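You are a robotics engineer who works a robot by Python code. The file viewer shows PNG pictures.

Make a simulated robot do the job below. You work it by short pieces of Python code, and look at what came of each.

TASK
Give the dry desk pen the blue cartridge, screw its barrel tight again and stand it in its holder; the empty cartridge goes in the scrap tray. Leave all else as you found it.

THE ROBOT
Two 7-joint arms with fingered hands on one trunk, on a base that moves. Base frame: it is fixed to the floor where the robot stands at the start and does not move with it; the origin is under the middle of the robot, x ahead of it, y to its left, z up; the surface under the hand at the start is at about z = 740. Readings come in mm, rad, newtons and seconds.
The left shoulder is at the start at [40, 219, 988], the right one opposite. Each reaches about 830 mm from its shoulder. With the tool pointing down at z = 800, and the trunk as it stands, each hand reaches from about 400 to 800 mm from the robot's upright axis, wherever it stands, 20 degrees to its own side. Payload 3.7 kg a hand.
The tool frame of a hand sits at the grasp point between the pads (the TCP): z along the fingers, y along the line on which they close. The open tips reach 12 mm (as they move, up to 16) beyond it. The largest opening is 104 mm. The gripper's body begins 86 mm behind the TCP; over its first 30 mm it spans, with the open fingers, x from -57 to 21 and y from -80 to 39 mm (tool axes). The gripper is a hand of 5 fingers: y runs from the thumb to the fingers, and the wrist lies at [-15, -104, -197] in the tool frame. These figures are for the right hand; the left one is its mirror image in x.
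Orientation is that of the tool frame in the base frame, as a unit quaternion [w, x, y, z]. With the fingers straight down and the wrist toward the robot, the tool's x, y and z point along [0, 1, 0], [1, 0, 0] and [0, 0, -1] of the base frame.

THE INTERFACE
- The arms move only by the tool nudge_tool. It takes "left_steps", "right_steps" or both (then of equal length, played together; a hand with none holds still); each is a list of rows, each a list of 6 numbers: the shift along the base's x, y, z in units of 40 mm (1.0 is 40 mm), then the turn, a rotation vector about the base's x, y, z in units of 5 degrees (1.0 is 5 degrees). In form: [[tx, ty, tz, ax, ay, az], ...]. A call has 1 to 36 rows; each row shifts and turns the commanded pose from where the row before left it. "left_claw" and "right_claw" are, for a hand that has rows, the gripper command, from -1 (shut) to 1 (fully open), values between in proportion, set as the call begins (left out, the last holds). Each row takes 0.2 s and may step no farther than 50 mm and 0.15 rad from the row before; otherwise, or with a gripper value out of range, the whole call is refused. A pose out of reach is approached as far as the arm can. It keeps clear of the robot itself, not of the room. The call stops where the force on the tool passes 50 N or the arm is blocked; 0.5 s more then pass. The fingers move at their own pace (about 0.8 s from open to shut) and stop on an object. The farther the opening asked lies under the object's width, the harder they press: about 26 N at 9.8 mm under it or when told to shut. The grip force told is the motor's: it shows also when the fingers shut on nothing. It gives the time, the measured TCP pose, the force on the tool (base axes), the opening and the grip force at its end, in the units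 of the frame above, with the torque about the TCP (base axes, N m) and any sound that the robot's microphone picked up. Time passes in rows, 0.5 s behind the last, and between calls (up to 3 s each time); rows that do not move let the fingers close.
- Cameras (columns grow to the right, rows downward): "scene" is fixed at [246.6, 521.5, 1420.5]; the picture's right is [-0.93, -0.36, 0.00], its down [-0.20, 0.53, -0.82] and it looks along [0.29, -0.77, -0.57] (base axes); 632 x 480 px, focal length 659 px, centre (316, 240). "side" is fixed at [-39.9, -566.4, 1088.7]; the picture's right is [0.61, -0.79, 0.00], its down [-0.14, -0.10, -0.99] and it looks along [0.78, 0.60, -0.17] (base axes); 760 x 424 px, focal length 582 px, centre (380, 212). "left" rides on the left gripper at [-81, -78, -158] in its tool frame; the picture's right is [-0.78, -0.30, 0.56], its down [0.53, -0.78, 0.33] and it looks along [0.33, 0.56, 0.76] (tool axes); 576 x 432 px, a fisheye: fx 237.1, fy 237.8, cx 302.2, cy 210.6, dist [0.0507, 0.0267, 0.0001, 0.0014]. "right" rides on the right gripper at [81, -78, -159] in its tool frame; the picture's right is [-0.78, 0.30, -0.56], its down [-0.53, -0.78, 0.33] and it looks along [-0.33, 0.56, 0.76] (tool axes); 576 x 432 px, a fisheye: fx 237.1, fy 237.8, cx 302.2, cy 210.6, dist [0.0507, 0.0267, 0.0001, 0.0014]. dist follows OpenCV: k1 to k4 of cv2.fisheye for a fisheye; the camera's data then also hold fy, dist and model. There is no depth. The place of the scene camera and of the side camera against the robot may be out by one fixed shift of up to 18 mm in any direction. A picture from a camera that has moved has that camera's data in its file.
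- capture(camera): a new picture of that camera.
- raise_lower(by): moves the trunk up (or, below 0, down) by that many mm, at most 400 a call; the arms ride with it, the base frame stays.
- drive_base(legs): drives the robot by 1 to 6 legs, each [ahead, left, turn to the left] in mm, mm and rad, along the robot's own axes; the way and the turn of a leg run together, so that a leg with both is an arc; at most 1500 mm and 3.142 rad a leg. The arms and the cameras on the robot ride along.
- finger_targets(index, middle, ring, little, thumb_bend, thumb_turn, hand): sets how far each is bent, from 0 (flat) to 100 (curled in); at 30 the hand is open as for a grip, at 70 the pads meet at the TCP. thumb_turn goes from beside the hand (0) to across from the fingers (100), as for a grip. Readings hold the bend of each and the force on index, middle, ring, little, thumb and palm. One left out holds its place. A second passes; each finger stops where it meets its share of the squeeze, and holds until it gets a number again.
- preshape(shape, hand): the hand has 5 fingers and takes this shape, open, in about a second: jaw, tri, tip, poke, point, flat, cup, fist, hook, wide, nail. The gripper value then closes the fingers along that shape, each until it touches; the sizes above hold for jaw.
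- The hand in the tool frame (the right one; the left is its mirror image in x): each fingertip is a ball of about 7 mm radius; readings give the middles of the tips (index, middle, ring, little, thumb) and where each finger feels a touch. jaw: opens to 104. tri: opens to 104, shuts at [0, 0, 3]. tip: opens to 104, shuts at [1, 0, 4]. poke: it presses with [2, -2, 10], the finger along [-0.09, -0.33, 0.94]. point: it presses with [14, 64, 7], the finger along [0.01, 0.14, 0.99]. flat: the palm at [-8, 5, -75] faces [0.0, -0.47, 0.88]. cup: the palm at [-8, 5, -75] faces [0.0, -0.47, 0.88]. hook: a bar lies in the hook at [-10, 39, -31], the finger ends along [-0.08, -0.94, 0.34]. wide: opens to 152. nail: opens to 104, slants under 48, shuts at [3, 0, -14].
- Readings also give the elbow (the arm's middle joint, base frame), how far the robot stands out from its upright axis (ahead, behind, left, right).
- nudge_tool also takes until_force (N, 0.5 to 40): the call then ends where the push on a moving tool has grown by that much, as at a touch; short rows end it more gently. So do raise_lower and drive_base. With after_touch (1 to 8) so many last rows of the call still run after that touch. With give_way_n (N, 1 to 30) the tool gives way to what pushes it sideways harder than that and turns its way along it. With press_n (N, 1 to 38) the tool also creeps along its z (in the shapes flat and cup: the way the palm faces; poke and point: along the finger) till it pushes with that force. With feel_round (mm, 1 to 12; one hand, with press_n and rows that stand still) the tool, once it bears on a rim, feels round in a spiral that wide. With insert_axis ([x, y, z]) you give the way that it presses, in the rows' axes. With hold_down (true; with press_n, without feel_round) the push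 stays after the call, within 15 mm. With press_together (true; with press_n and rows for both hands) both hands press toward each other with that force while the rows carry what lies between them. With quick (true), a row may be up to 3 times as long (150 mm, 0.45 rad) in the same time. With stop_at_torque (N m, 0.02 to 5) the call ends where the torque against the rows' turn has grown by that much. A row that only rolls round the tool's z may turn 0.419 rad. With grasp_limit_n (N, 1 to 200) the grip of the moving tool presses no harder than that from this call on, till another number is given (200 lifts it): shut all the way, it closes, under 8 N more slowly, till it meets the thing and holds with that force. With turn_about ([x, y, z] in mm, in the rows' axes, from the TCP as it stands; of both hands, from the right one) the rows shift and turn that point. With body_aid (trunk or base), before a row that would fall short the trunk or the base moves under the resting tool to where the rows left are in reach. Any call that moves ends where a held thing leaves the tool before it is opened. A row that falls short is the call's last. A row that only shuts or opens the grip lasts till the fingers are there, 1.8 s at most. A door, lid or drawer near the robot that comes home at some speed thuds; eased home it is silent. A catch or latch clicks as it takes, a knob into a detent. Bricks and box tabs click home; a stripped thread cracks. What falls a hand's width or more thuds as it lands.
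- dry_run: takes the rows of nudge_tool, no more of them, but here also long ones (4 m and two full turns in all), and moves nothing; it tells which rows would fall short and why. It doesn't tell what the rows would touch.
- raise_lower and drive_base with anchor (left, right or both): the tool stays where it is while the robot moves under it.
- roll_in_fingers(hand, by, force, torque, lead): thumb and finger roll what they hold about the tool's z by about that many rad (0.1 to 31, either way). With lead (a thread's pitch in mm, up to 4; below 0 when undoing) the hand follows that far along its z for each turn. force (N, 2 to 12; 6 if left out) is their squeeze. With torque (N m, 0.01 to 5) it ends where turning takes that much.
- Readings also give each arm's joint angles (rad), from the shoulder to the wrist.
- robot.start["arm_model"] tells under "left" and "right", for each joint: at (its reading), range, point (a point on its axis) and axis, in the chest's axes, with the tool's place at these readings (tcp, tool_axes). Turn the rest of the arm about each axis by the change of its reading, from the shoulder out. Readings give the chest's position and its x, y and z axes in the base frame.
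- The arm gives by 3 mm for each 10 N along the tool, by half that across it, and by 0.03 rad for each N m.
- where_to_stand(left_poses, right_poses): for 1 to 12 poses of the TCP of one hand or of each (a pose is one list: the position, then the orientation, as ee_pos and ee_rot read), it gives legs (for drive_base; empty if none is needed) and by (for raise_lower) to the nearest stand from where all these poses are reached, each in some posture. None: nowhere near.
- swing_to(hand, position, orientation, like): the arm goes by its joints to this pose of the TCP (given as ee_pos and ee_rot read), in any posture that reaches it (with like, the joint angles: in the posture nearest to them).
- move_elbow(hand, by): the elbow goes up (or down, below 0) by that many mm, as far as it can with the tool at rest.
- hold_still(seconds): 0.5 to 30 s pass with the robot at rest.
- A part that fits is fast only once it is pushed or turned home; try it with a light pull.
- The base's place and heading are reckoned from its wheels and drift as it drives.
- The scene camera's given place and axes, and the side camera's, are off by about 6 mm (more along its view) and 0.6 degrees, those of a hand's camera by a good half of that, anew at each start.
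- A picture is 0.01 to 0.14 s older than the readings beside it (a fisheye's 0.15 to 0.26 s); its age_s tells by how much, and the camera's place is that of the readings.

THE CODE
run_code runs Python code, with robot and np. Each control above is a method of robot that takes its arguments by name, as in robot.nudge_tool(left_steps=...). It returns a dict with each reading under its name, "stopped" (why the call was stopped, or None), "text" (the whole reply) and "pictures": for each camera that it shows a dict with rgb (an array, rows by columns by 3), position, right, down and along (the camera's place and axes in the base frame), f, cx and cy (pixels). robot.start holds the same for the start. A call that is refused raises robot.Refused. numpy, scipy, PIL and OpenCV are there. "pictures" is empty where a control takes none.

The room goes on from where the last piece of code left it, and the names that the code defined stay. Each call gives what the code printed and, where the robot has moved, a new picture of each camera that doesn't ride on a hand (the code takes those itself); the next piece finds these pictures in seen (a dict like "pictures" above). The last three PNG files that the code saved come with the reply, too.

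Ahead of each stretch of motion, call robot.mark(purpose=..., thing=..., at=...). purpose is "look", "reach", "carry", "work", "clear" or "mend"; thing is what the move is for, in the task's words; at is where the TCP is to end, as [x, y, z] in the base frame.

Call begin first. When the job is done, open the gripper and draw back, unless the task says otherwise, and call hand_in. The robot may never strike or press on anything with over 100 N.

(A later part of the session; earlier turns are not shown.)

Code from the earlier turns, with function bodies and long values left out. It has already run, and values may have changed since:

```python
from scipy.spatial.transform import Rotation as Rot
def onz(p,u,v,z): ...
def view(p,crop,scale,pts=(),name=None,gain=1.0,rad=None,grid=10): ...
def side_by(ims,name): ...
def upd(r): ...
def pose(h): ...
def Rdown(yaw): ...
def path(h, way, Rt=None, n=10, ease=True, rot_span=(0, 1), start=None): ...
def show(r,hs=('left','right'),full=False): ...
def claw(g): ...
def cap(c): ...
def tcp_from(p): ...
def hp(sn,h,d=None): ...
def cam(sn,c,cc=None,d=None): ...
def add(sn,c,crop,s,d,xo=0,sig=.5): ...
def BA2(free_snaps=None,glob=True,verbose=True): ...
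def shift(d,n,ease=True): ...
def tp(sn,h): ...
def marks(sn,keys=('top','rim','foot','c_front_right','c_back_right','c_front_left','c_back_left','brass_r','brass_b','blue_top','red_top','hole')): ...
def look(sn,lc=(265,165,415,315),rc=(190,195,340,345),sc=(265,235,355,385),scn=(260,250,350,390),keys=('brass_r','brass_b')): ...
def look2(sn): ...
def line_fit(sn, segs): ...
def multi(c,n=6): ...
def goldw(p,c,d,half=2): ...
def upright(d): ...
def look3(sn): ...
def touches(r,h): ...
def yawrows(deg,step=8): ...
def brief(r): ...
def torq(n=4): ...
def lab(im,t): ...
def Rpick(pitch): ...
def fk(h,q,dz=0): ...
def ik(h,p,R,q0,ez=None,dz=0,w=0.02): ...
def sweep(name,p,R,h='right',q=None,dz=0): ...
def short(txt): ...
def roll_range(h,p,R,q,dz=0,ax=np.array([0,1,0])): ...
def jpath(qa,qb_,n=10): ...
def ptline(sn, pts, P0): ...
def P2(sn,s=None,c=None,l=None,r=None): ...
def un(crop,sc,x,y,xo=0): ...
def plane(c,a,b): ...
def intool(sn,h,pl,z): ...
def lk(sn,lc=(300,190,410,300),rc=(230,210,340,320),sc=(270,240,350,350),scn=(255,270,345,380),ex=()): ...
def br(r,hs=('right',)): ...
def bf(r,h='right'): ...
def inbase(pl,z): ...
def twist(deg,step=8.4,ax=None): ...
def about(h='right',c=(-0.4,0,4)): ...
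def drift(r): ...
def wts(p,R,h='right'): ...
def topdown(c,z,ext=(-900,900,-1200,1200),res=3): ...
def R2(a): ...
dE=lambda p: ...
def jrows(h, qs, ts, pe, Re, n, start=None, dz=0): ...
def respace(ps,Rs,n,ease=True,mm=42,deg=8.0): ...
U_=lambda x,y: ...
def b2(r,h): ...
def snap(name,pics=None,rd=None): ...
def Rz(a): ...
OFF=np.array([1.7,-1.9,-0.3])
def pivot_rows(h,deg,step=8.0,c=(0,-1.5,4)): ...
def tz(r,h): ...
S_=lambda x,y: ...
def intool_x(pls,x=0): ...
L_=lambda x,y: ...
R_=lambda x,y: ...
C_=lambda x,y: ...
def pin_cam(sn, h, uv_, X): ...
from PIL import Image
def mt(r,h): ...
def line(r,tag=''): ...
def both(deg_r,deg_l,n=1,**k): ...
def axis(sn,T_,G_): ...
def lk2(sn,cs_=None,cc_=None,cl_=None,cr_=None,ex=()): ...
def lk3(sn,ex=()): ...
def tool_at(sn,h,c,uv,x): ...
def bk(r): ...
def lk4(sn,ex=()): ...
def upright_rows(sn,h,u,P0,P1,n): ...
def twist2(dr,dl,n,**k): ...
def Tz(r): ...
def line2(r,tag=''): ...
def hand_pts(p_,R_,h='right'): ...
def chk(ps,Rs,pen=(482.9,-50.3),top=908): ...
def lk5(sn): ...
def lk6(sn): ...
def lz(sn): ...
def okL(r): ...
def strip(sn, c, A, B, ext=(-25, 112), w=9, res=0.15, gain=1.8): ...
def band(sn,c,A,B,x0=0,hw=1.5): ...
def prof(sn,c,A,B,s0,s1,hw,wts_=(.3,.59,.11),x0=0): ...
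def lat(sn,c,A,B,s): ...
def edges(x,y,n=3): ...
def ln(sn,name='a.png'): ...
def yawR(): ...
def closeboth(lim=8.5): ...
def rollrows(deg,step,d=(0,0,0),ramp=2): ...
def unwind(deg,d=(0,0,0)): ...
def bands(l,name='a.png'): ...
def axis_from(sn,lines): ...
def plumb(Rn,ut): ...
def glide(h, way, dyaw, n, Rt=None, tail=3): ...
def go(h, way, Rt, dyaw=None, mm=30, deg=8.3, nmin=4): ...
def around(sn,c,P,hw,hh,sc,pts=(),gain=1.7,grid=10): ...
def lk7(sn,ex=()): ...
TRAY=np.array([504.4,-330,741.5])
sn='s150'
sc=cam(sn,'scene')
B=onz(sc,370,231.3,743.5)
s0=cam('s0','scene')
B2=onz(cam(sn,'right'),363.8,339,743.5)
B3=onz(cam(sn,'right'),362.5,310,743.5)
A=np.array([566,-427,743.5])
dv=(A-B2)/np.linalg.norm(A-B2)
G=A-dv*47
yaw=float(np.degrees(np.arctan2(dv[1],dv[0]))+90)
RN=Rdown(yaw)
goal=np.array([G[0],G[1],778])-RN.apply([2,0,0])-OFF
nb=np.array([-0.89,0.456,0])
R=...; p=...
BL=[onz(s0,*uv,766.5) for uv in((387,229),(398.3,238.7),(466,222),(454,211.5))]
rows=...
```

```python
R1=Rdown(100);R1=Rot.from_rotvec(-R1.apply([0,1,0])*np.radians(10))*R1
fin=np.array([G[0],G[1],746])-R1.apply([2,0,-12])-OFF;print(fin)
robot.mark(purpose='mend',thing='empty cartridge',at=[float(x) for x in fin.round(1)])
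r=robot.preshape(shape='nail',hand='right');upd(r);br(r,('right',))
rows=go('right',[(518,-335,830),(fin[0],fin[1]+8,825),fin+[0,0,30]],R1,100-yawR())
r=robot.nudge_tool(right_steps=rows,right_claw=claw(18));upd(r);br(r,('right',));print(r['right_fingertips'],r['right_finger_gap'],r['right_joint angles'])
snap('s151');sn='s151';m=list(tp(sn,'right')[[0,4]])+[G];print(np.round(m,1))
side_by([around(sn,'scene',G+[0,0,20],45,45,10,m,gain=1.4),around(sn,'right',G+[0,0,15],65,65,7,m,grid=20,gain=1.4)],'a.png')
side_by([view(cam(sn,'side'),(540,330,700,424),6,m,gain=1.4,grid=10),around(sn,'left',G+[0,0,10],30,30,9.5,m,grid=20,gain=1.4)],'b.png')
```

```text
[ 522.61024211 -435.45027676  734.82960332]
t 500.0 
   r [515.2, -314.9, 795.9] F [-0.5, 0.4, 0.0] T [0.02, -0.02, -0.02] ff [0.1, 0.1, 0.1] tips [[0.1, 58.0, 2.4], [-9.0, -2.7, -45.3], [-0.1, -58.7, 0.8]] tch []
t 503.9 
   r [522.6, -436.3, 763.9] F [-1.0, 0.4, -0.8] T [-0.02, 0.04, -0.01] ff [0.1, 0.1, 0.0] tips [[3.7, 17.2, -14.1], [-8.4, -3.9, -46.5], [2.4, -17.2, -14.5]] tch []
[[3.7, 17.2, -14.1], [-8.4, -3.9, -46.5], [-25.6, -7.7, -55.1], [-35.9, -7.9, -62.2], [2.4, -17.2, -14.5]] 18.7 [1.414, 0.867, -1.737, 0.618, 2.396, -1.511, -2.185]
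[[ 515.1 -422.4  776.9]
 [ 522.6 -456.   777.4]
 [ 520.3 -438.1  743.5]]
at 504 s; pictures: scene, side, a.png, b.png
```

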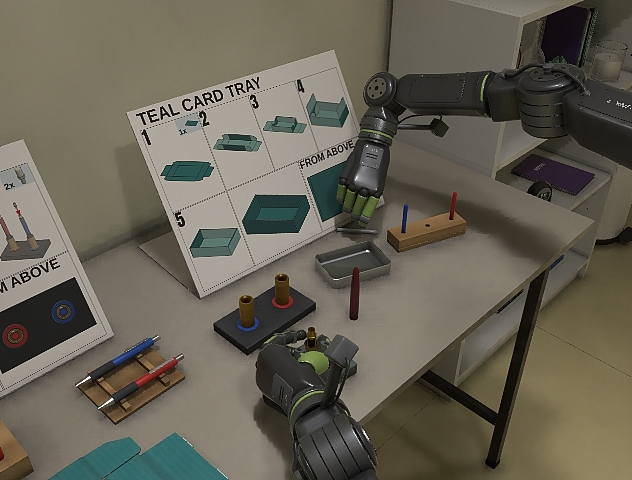

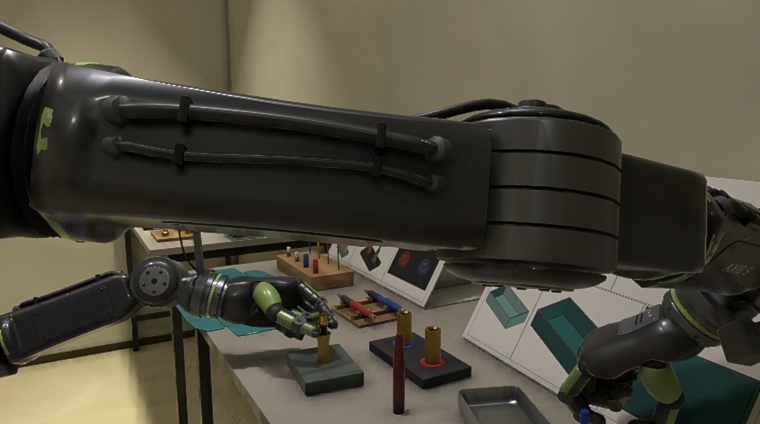

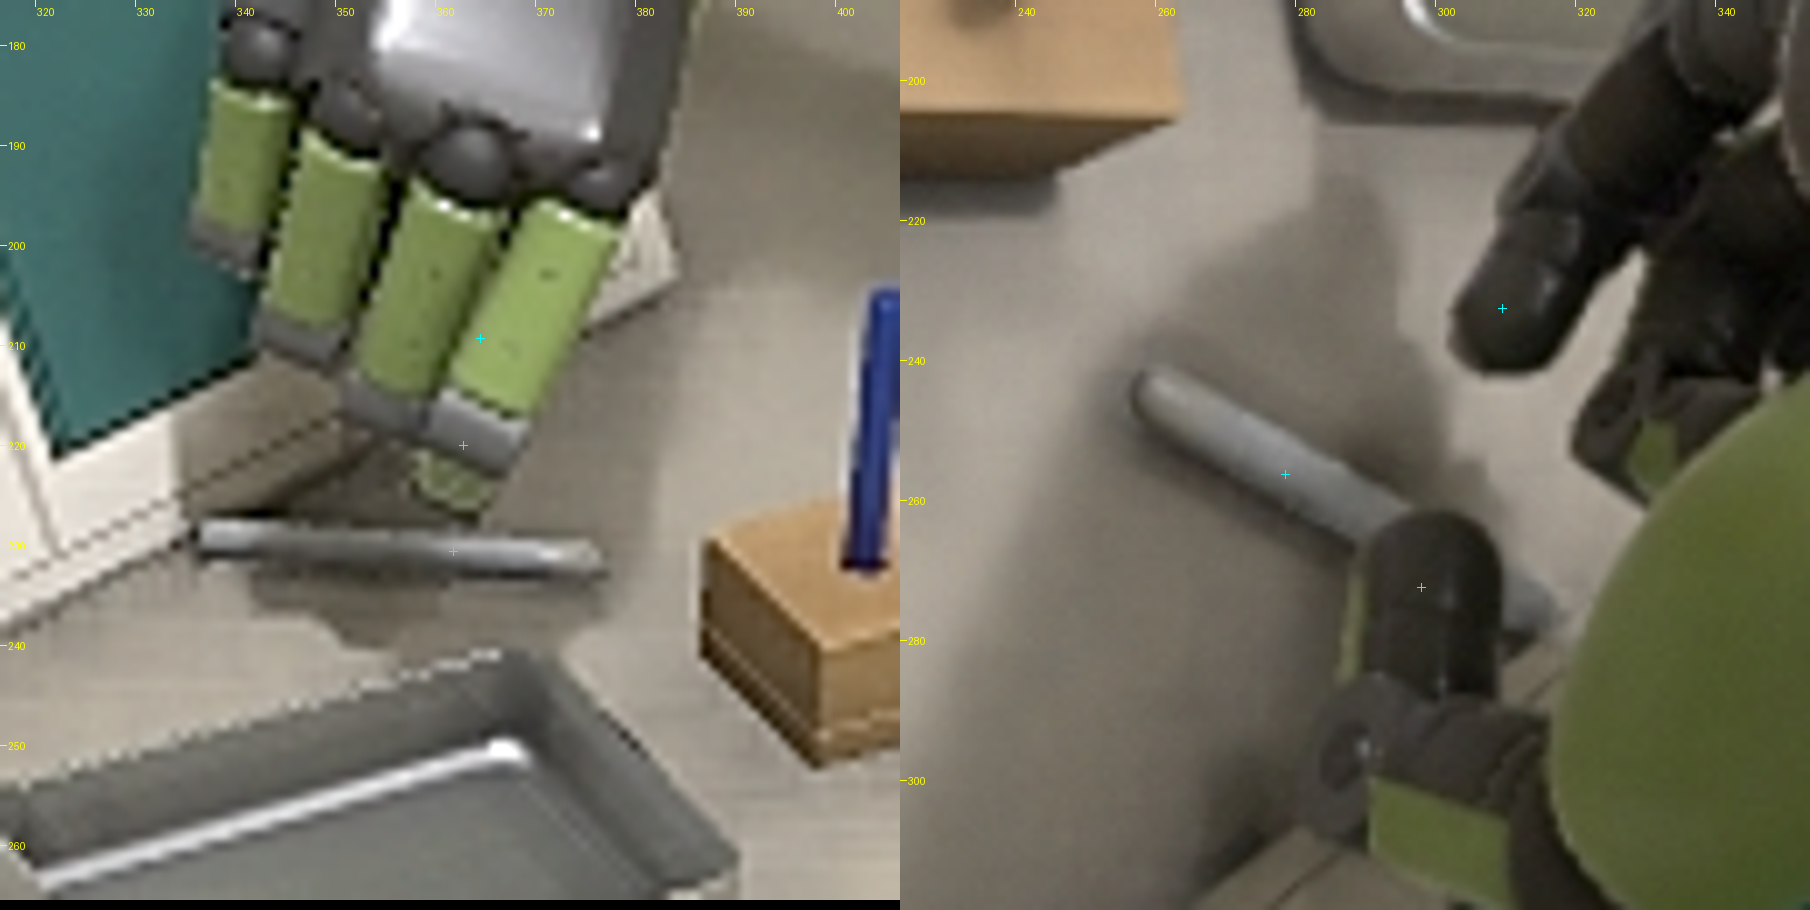

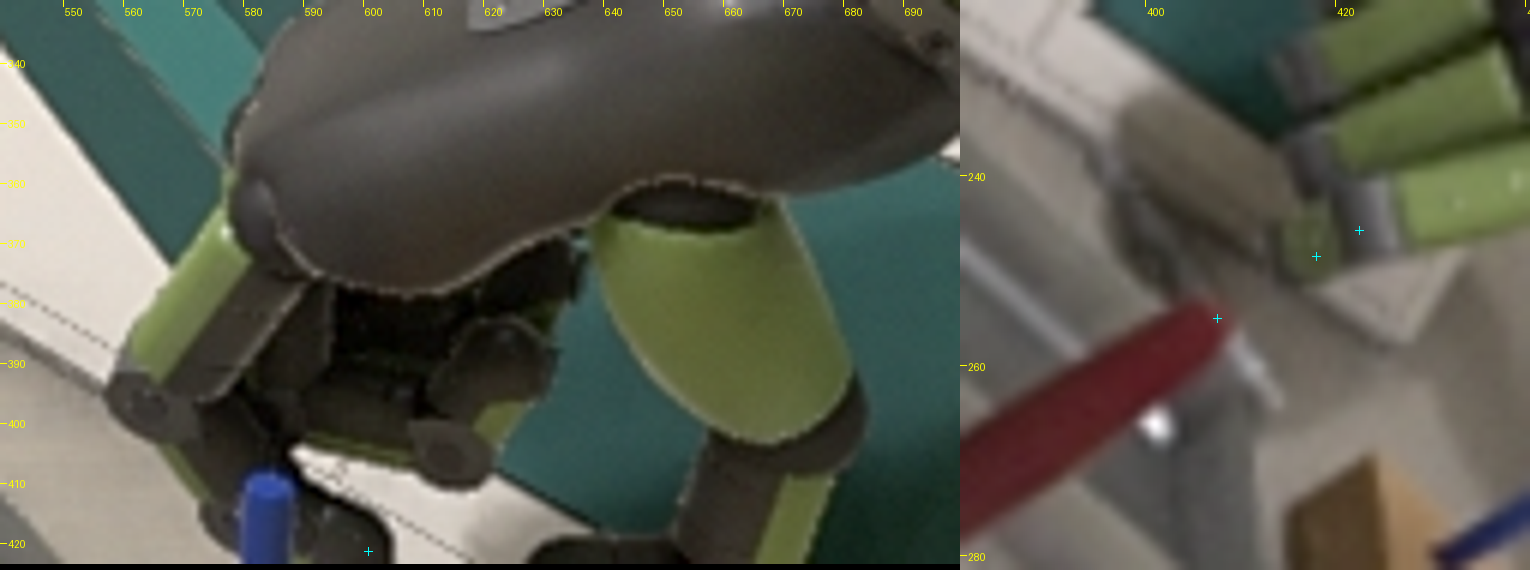

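```python
rows=shift((2,1.3,-22),4,False)+[[0,0,-2/40,0,0,0]]*8
r=robot.nudge_tool(right_steps=rows,until_force=2.5);upd(r);br(r,('right',))
snap('s152');sn='s152';m=list(tp(sn,'right')[[0,4]])+[G];print(np.round(m,1))
side_by([around(sn,'scene',G+[0,0,10],45,45,10,m,gain=1.4),around(sn,'right',G+[0,0,5],50,50,9,m,grid=20,gain=1.6)],'a.png')
```

```text
t 506.6 stopped in row 11 (right hand): the force on the tool changed by as much as was asked; the commanded pose now lies on the row's line, as far along as the tool got
   r [524.5, -435.5, 734.8] F [-0.5, 1.1, 2.3] T [0.02, 0.04, -0.02] ff [2.3, 0.0, 0.0] tips [[2.8, 15.5, -13.5], [-8.4, -3.9, -46.5], [2.4, -17.2, -14.5]] tch [[5.5, 12.0, -7.3]]
[[ 518.4 -423.1  747.3]
 [ 524.5 -455.2  748.3]
 [ 520.3 -438.1  743.5]]
at 507 s; pictures: scene, side, a.png
```

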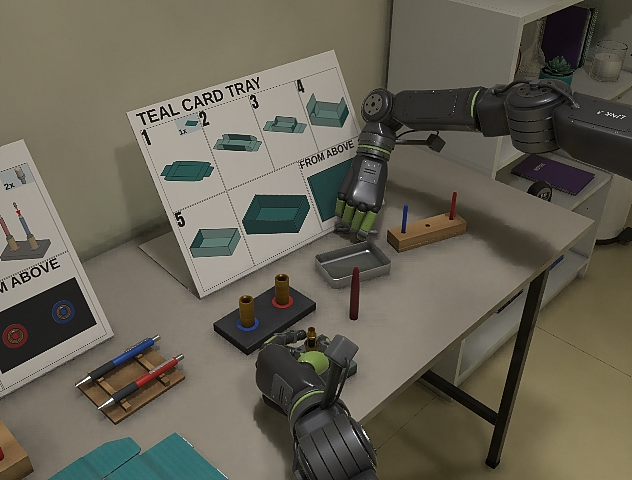

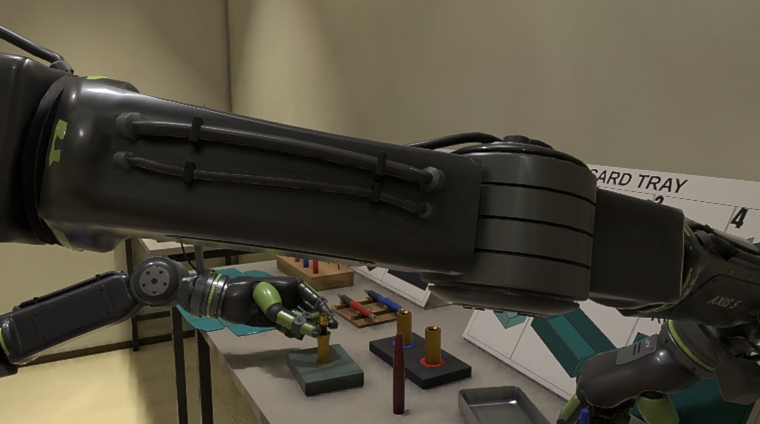

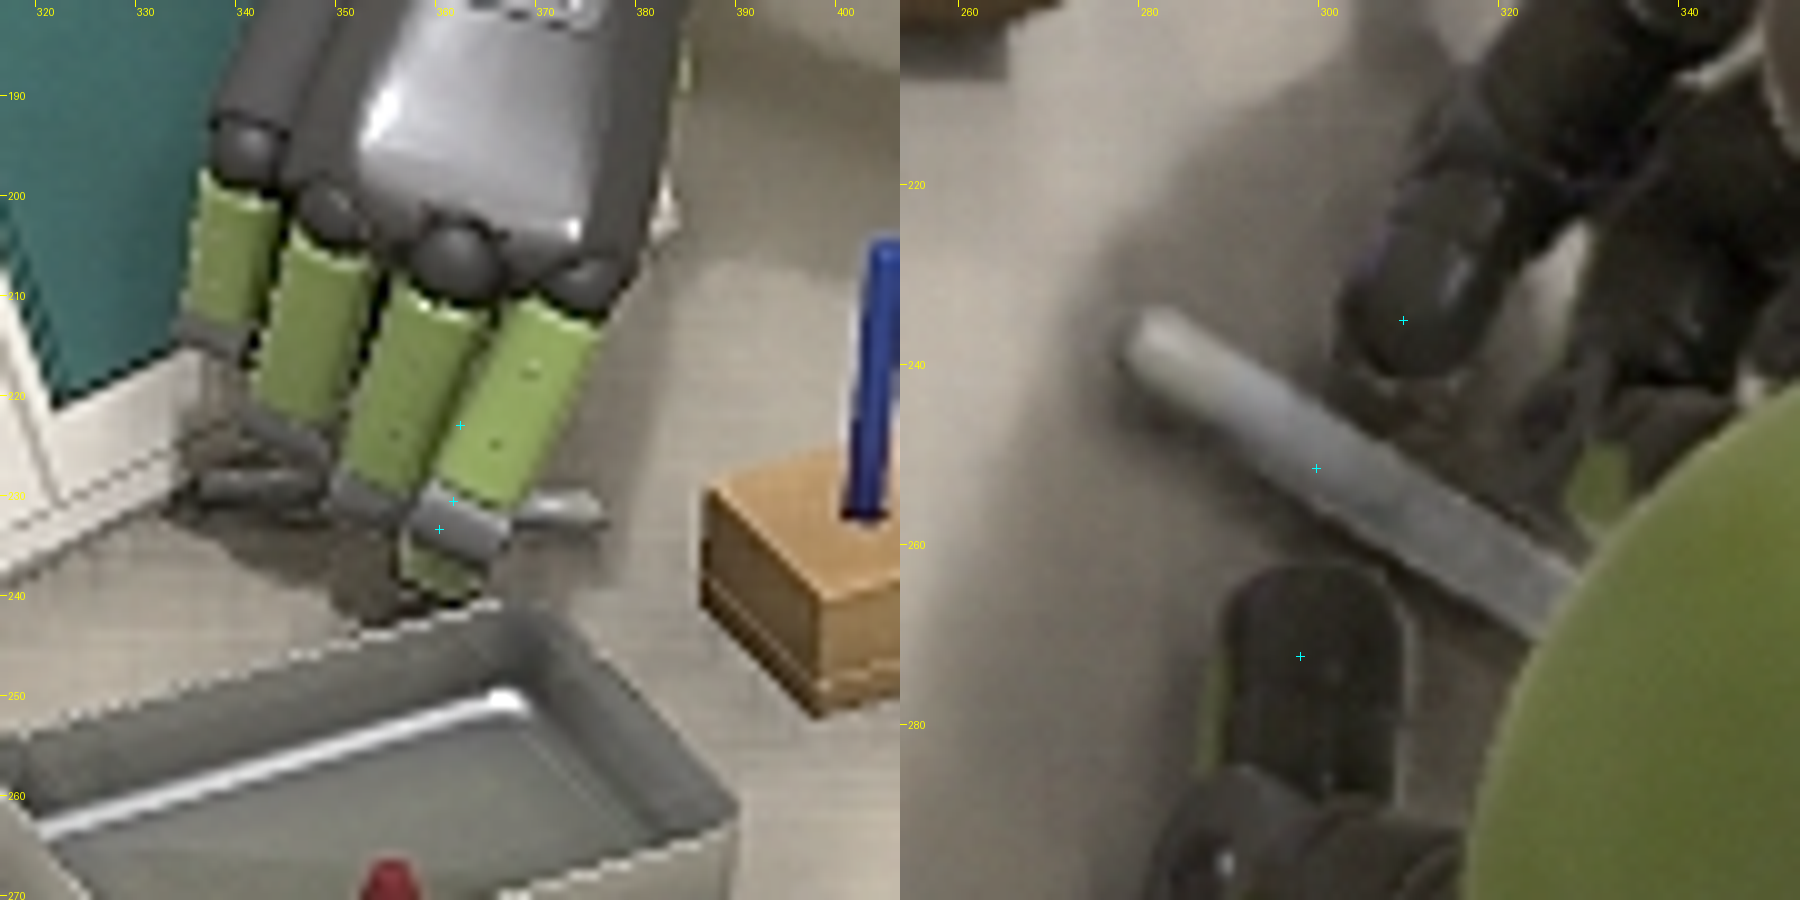

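```python
r=robot.nudge_tool(right_steps=[[0]*6]*4,right_claw=-1,grasp_limit_n=5,press_n=3);upd(r);br(r,('right',));print(r['right_finger_gap'])
if r['right_finger forces'][4]<2 or r['right_finger_gap']>9:
    r=robot.nudge_tool(right_steps=[[0]*6]*3,press_n=3);upd(r);br(r,('right',));print(r['right_finger_gap'])
r=robot.nudge_tool(right_steps=[[-0.3/40,0.2/40,4/40,0,0,0]]+[[-1/40,0.5/40,8/40,0,0,0]]*4);upd(r);br(r,('right',));print(r['right_finger_gap'])
snap('s153');sn='s153';m=list(tp(sn,'right')[[0,4]]);print(np.round(m,1))
side_by([around(sn,'scene',G+[0,0,30],45,45,10,m,gain=1.4),around(sn,'right',G+[0,0,35],50,50,9,m,grid=20,gain=1.6)],'a.png')
side_by([view(cam(sn,'side'),(540,330,700,424),6,m,gain=1.4,grid=10),around(sn,'left',G+[0,0,30],30,30,9.5,m,grid=20,gain=1.4)],'b.png')
```

```text
t 508.8 
   r [524.4, -435.7, 734.9] F [-0.95, 0.69, 3.26] T [0.02, 0.02, 0.01] ff [6.5, 0.1, 3.5] tips [[3.3, 7.4, -14.2], [-7.8, -2.9, -56.3], [2.4, -10.7, -16.3]] tch [[2.7, 4.5, -7.7], [3.5, -6.0, -10.8]]
3.1
t 510.1 
   r [519.3, -432.8, 768.3] F [0.0, -0.7, 0.1] T [0.04, 0.02, 0.0] ff [3.3, 0.0, 3.3] tips [[3.3, 7.4, -14.2], [-7.8, -2.9, -56.3], [3.3, -10.8, -15.3]] tch [[0.3, 0.9, -7.8], [0.8, -5.9, -11.0]]
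2.7
[[ 514.  -428.5  781.4]
 [ 517.1 -446.4  782.5]]
at 510 s; pictures: scene, side, a.png, b.png
```

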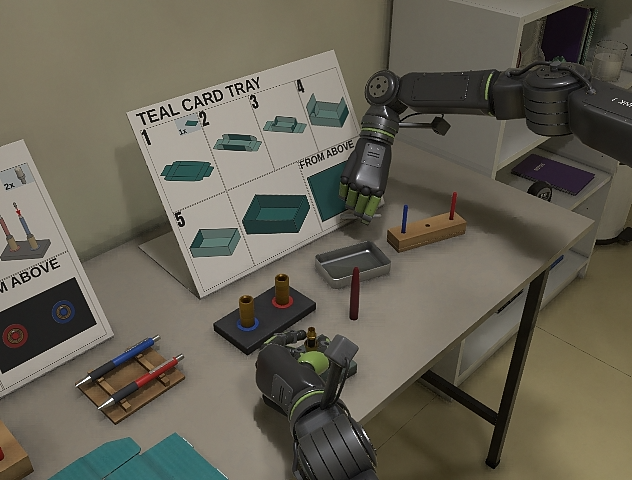

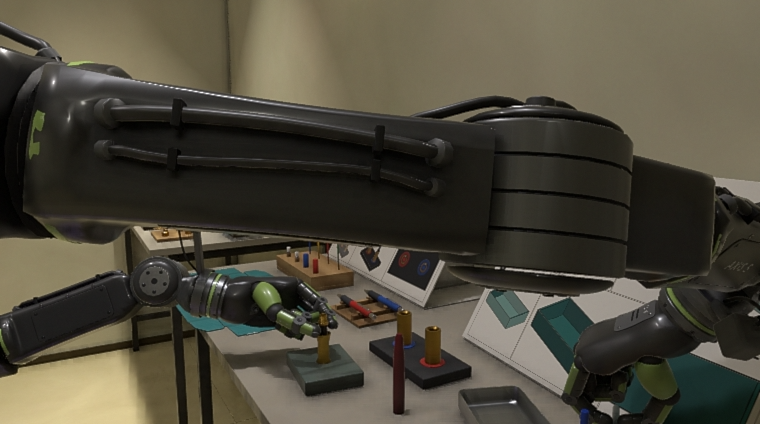

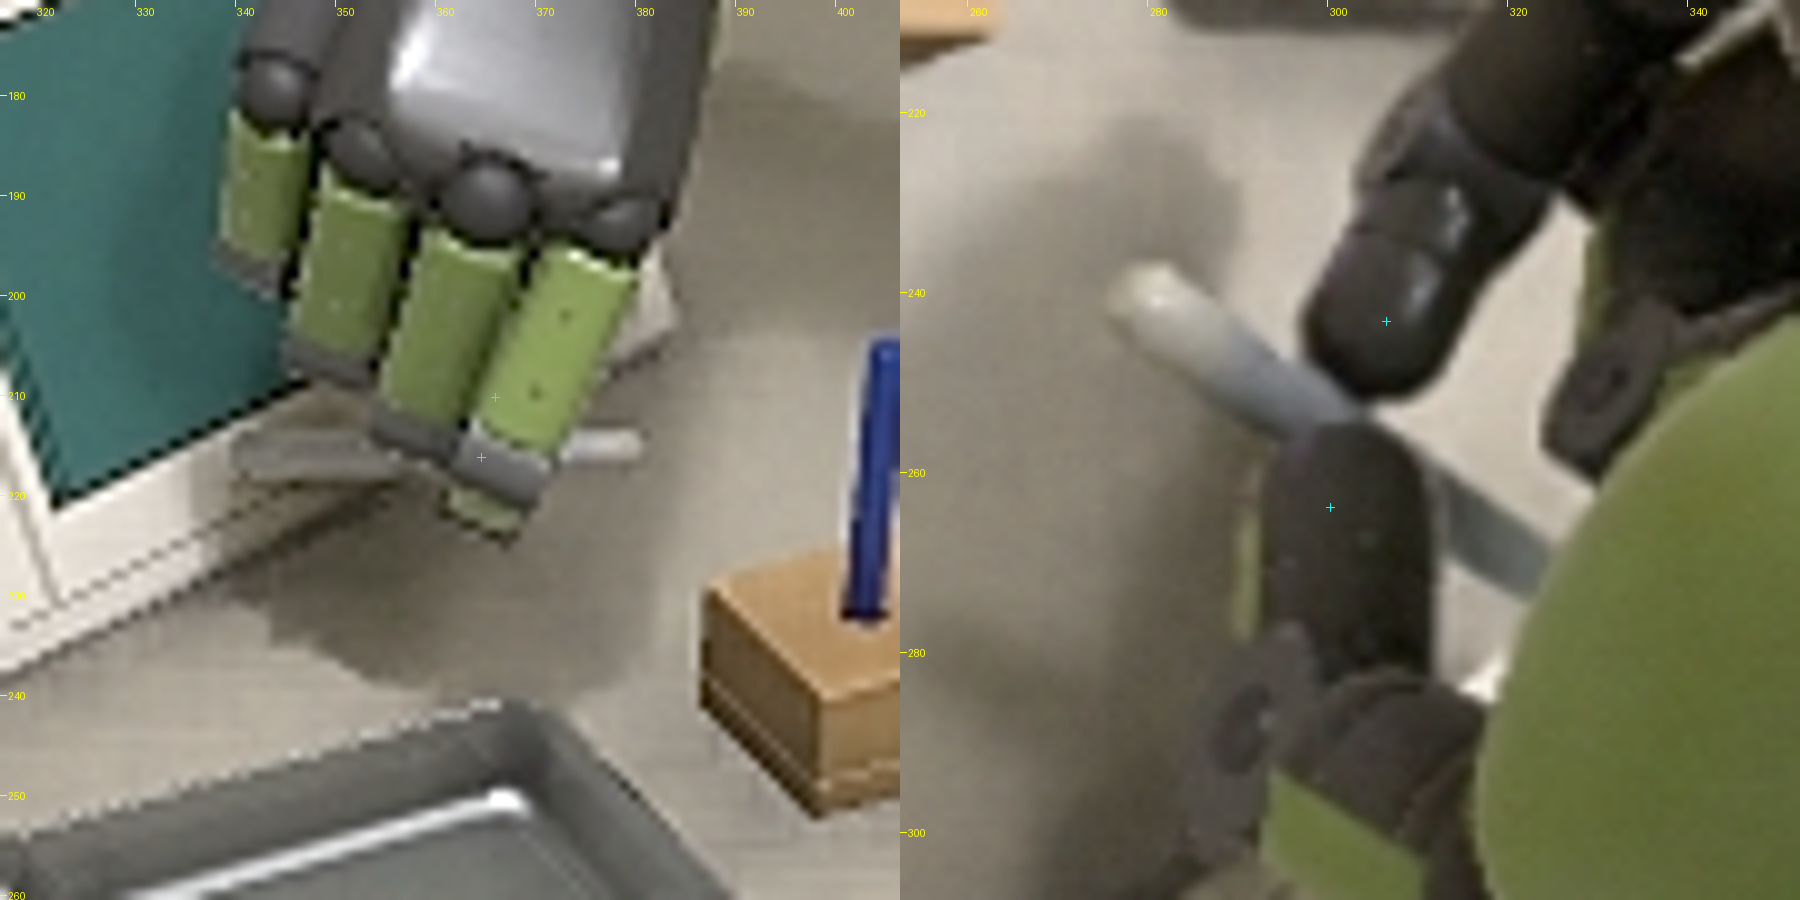

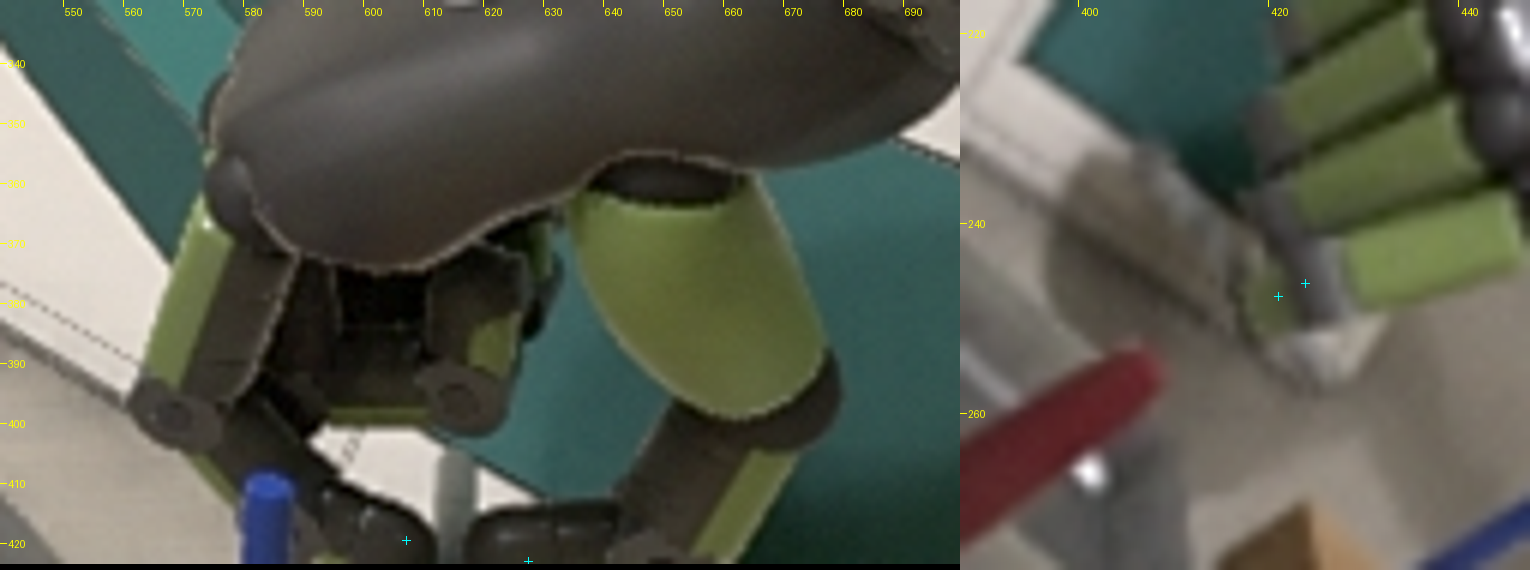

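```python
EA,e=P2(sn,s=(615.5,405),c=(339.5,215.5),l=(407,232.5));print(EA,e)
EB,e=P2(sn,c=(380.5,215),r=(277,239.5));print(EB,e,np.linalg.norm(EA-EB))
t,R=hp(sn,'right');ec=R.inv().apply((EA+EB)/2-t);dirn=np.degrees(np.arctan2(*(EA-EB)[[1,0]]));print(ec.round(1),dirn)
dy=float(np.clip(40-dirn,0,28));R2=Rz(dy)*R;goal=np.array([504.4,-330,765])-R2.apply(ec)-OFF
p,_=pose('right');rows=go('right',[p+[-3,12,12],goal+[0,-8,22],goal],R2,mm=22);print(len(rows),goal,robot.dry_run(right_steps=rows)['text'].split('\n')[0])
robot.mark(purpose='carry',thing='empty cartridge',at=[float(x) for x in goal.round(1)])
r=robot.nudge_tool(right_steps=rows);upd(r);br(r,('right',))
snap('s154');sn='s154';m=list(tp(sn,'right')[[0,4]]);print(np.round(m,1))
side_by([around(sn,'scene',TRAY+[0,0,20],50,50,9,m,gain=1.4),around(sn,'right',TRAY+[0,0,15],80,80,5.6,m,grid=20,gain=1.4)],'a.png')
view(cam(sn,'side'),(430,310,620,424),7,m,gain=1.4,grid=10,name='b.png')
```

```text
[ 558.2 -423.9  775. ] [1.4, 0.6, 1.9]
[ 490.8 -445.   780.1] [0.9, 0.9] 70.80946264447998
[-5.1 -0.4 -8.8] 17.3830621096667
9 [ 499.56530406 -329.67676294  755.75      ] every row is in reach
t 512.4 
   r [500.3, -328.2, 756.3] F [0.3, 0.5, 0.3] T [-0.01, -0.03, 0.01] ff [3.4, 0.0, 3.3] tips [[3.3, 7.4, -14.2], [-7.8, -2.9, -56.3], [3.3, -10.8, -15.3]] tch [[0.0, 1.6, -7.6], [0.9, -6.0, -9.3]]
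[[ 493.2 -327.   769.4]
 [ 502.9 -342.4  770.4]]
at 512 s; pictures: scene, side, a.png, b.png
```

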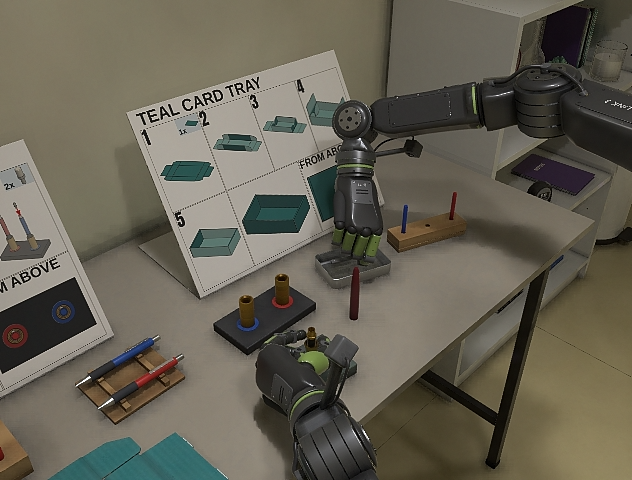

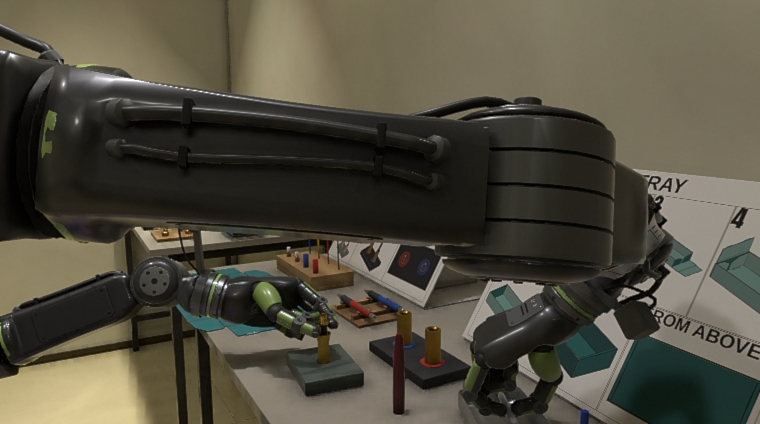

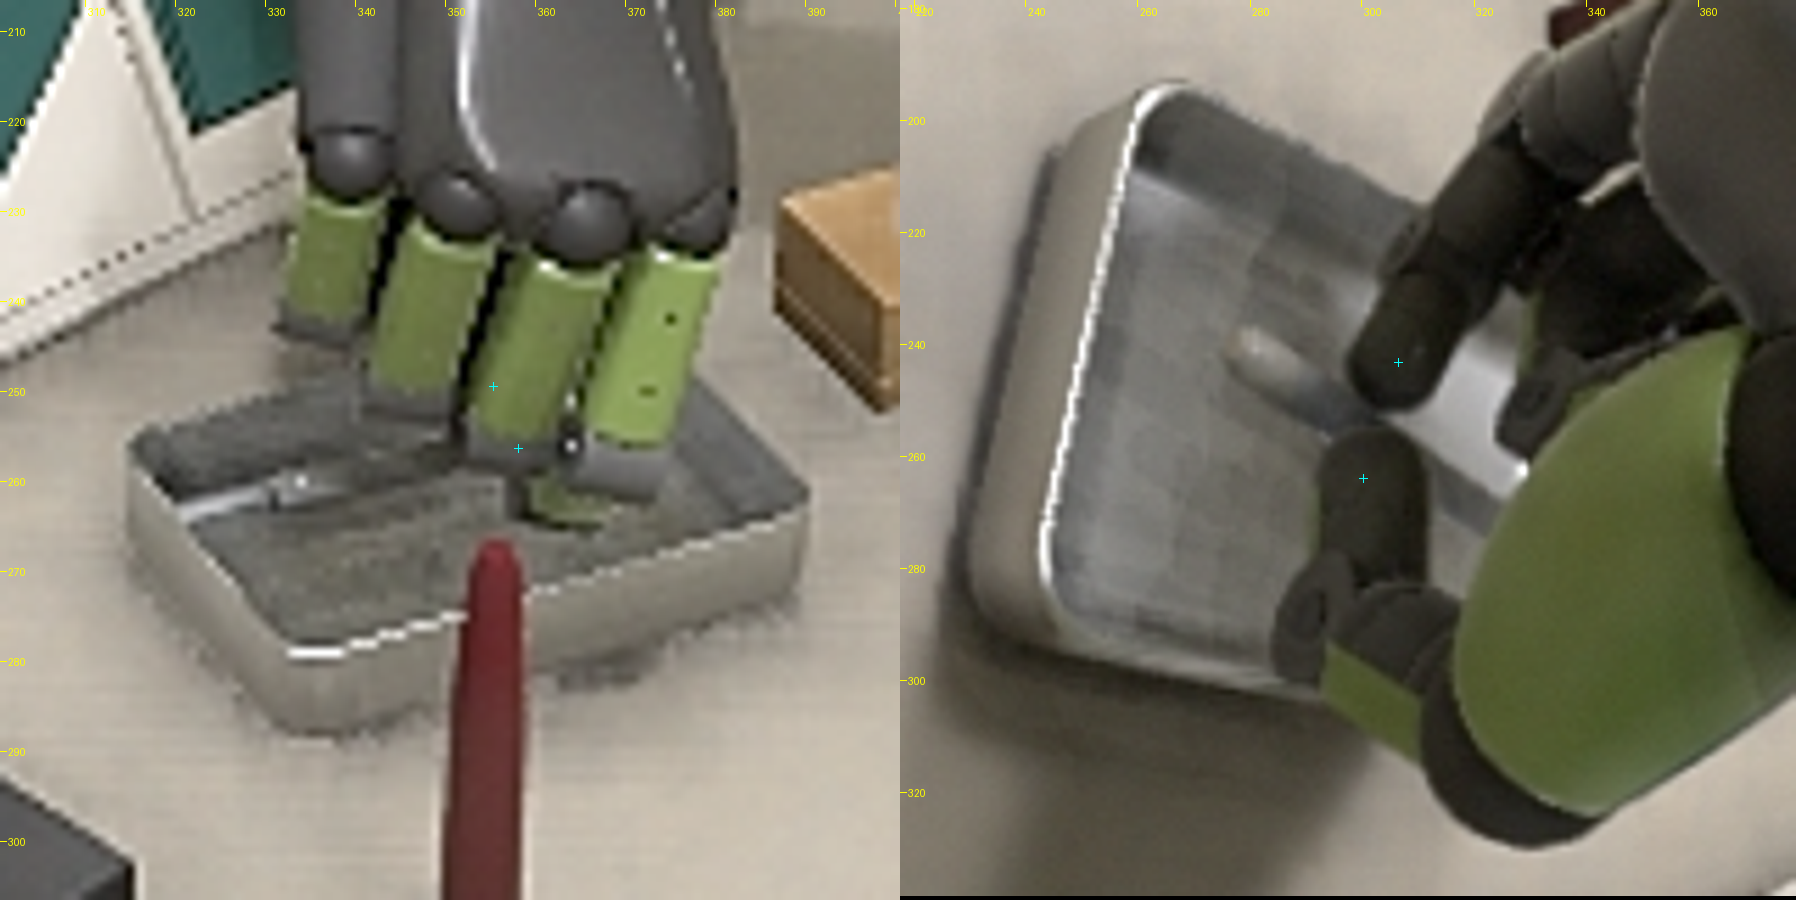

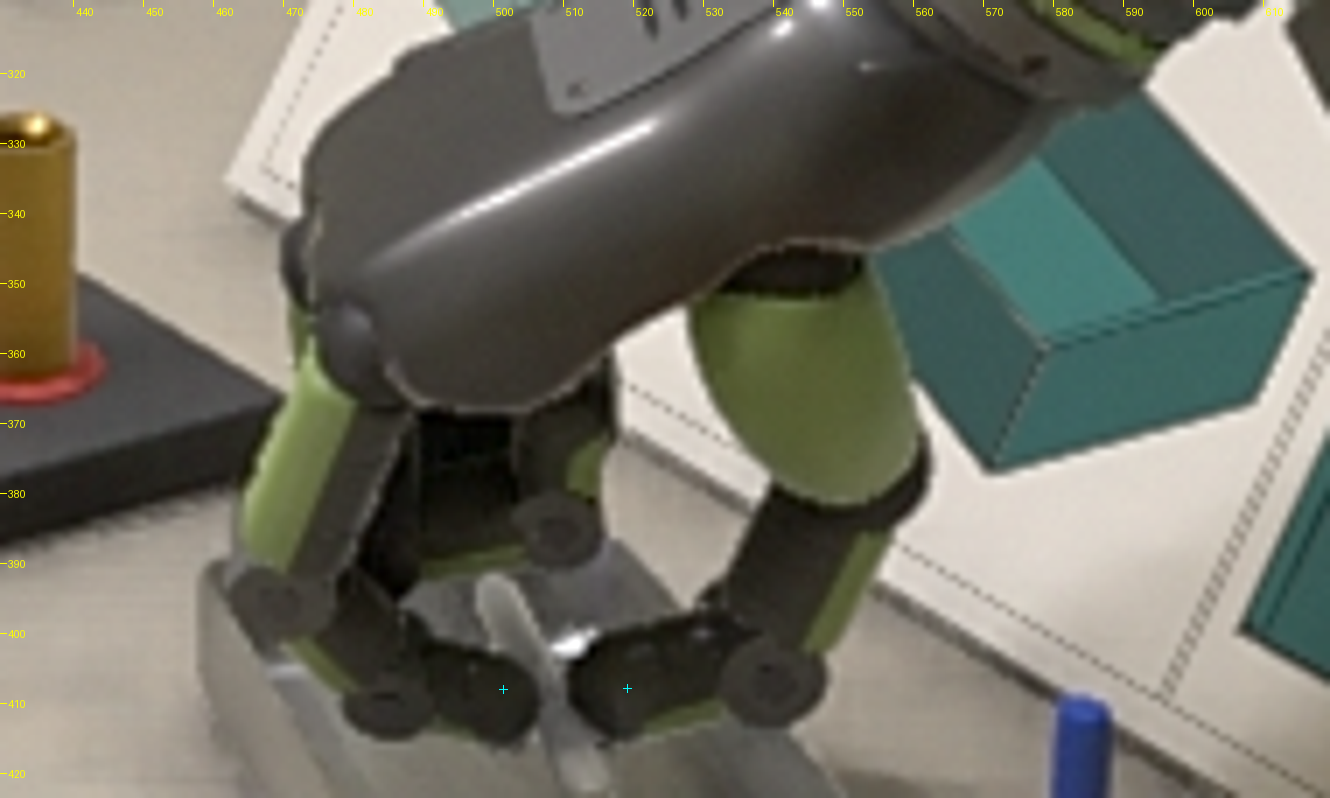

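```python
r=robot.nudge_tool(right_steps=shift((0,0,-3),1));upd(r)
robot.mark(purpose='clear',thing='empty cartridge',at=[490,-350,850])
r=robot.nudge_tool(right_steps=[[0]*6],right_claw=claw(18));upd(r);br(r,('right',))
```

```text
t 514.5 
   r [500.7, -330.3, 754.1] F [0.14, -0.01, -0.04] T [0.0, 0.02, 0.01] ff [0.0, 0.0, 0.0] tips [[2.6, 16.7, -12.9], [-9.3, -4.0, -48.0], [2.1, -16.8, -14.7]] tch []
at 515 s; pictures: scene, side
```

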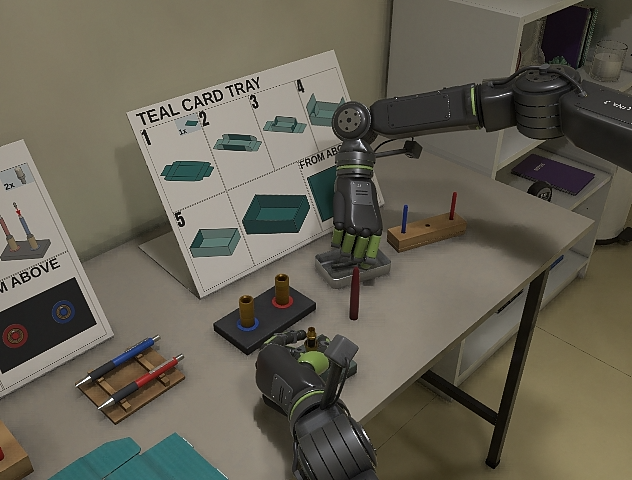

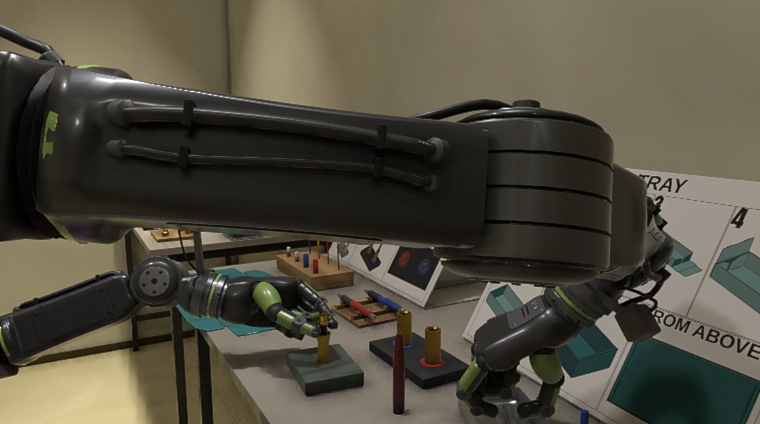

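```python
snap('s155');sn='s155';m=[]
side_by([around(sn,'scene',TRAY+[0,0,20],50,50,9,m,gain=1.4),around(sn,'right',TRAY+[0,0,15],80,80,5.6,m,grid=20,gain=1.4)],'a.png')
BLUE=np.array([444.2,-426.6,820]);m=[BLUE,BLUE-[0,0,53.5]]
side_by([around(sn,'scene',BLUE-[0,0,25],20,25,14,m,gain=1.3),around(sn,'right',BLUE-[0,0,25],70,70,5,m,grid=20,gain=1.3),around(sn,'side',BLUE,15,25,14,m,gain=1.3)],'b.png')
```

```text
at 515 s; pictures: a.png, b.png
```

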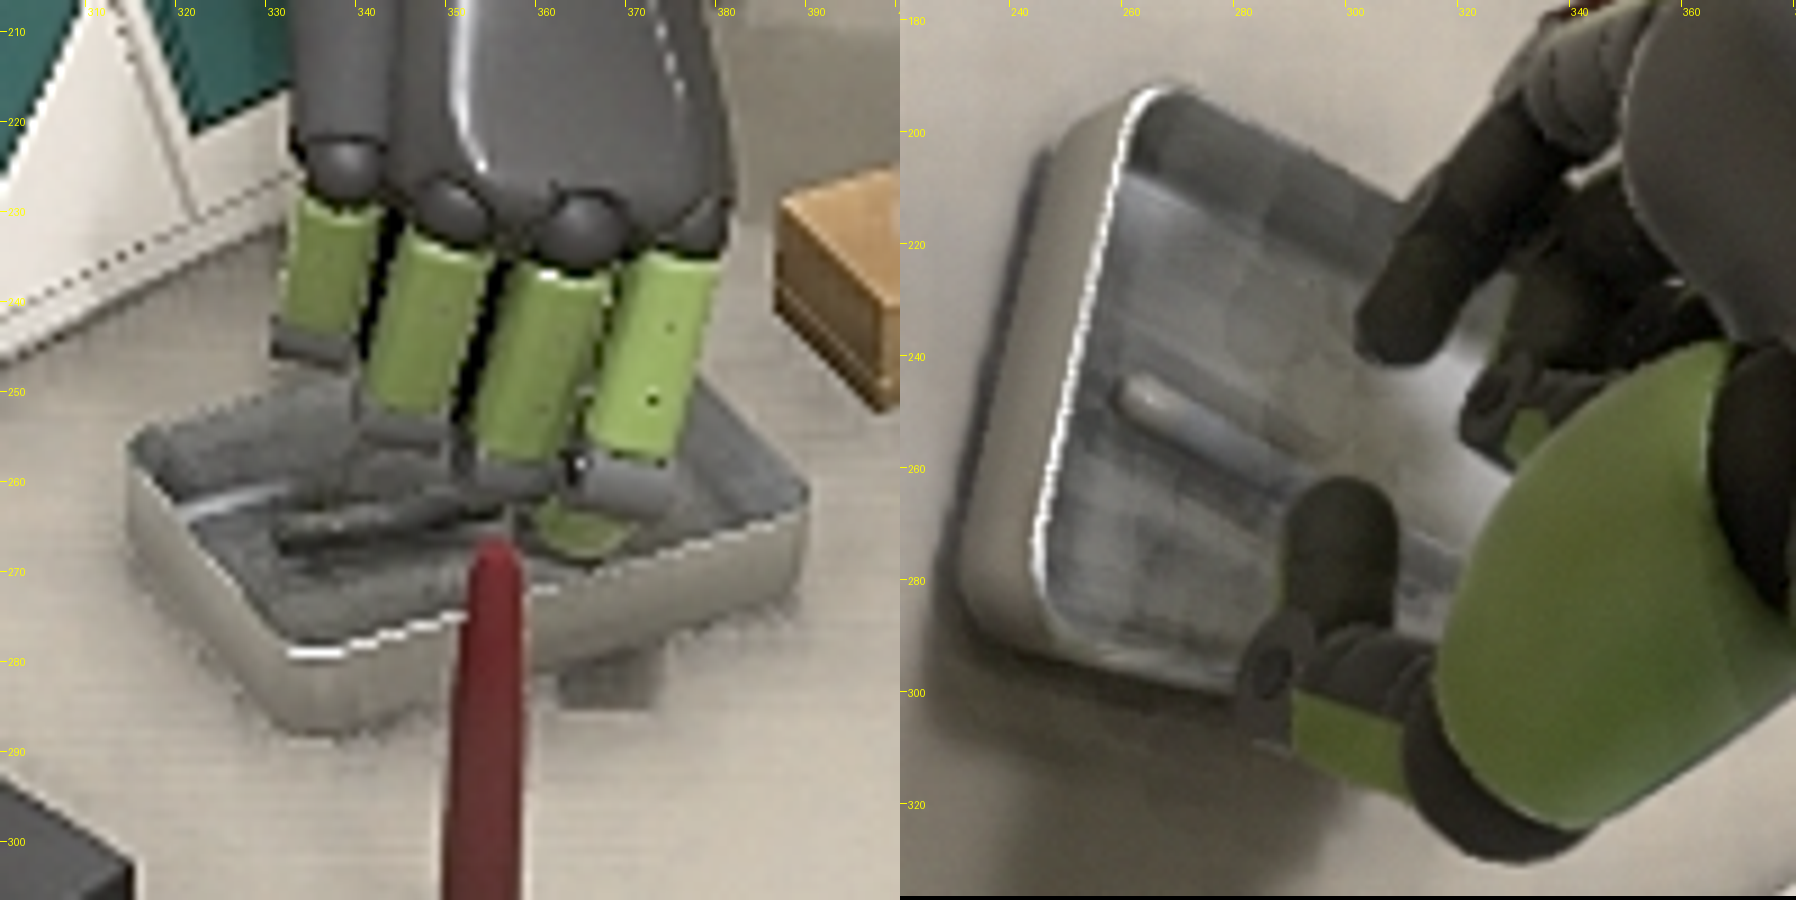

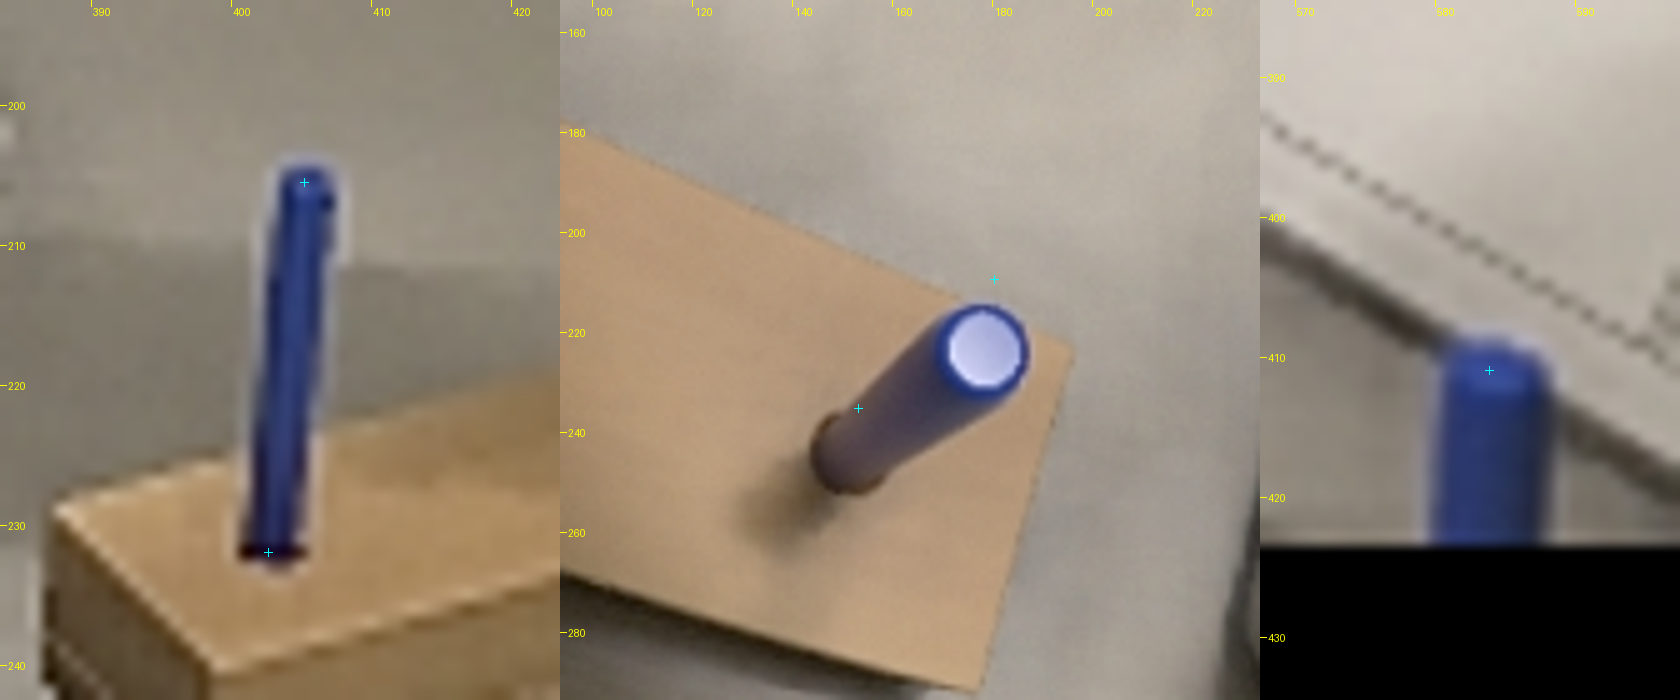

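```python
ims=[]
for s_ in('s148','s150','s151','s152','s153','s154'):
    ims.append(around(s_,'right',BLUE-[0,0,20],50,50,3,[BLUE,BLUE-[0,0,53.5]],grid=20,gain=1.3))
o=Image.new('RGB',(900,600))
for i,im in enumerate(ims):o.paste(im,(300*(i%3),300*(i//3)))
o.resize((1800,1200),Image.BICUBIC).save('a.png')
print(onz(cam('s155','right'),178,223.7,820).round(1),onz(cam('s155','right'),151.5,244.3,766.5).round(1))
```

```text
[ 448.2 -429.3  820. ] [ 448.  -429.3  766.5]
at 515 s; pictures: a.png
```

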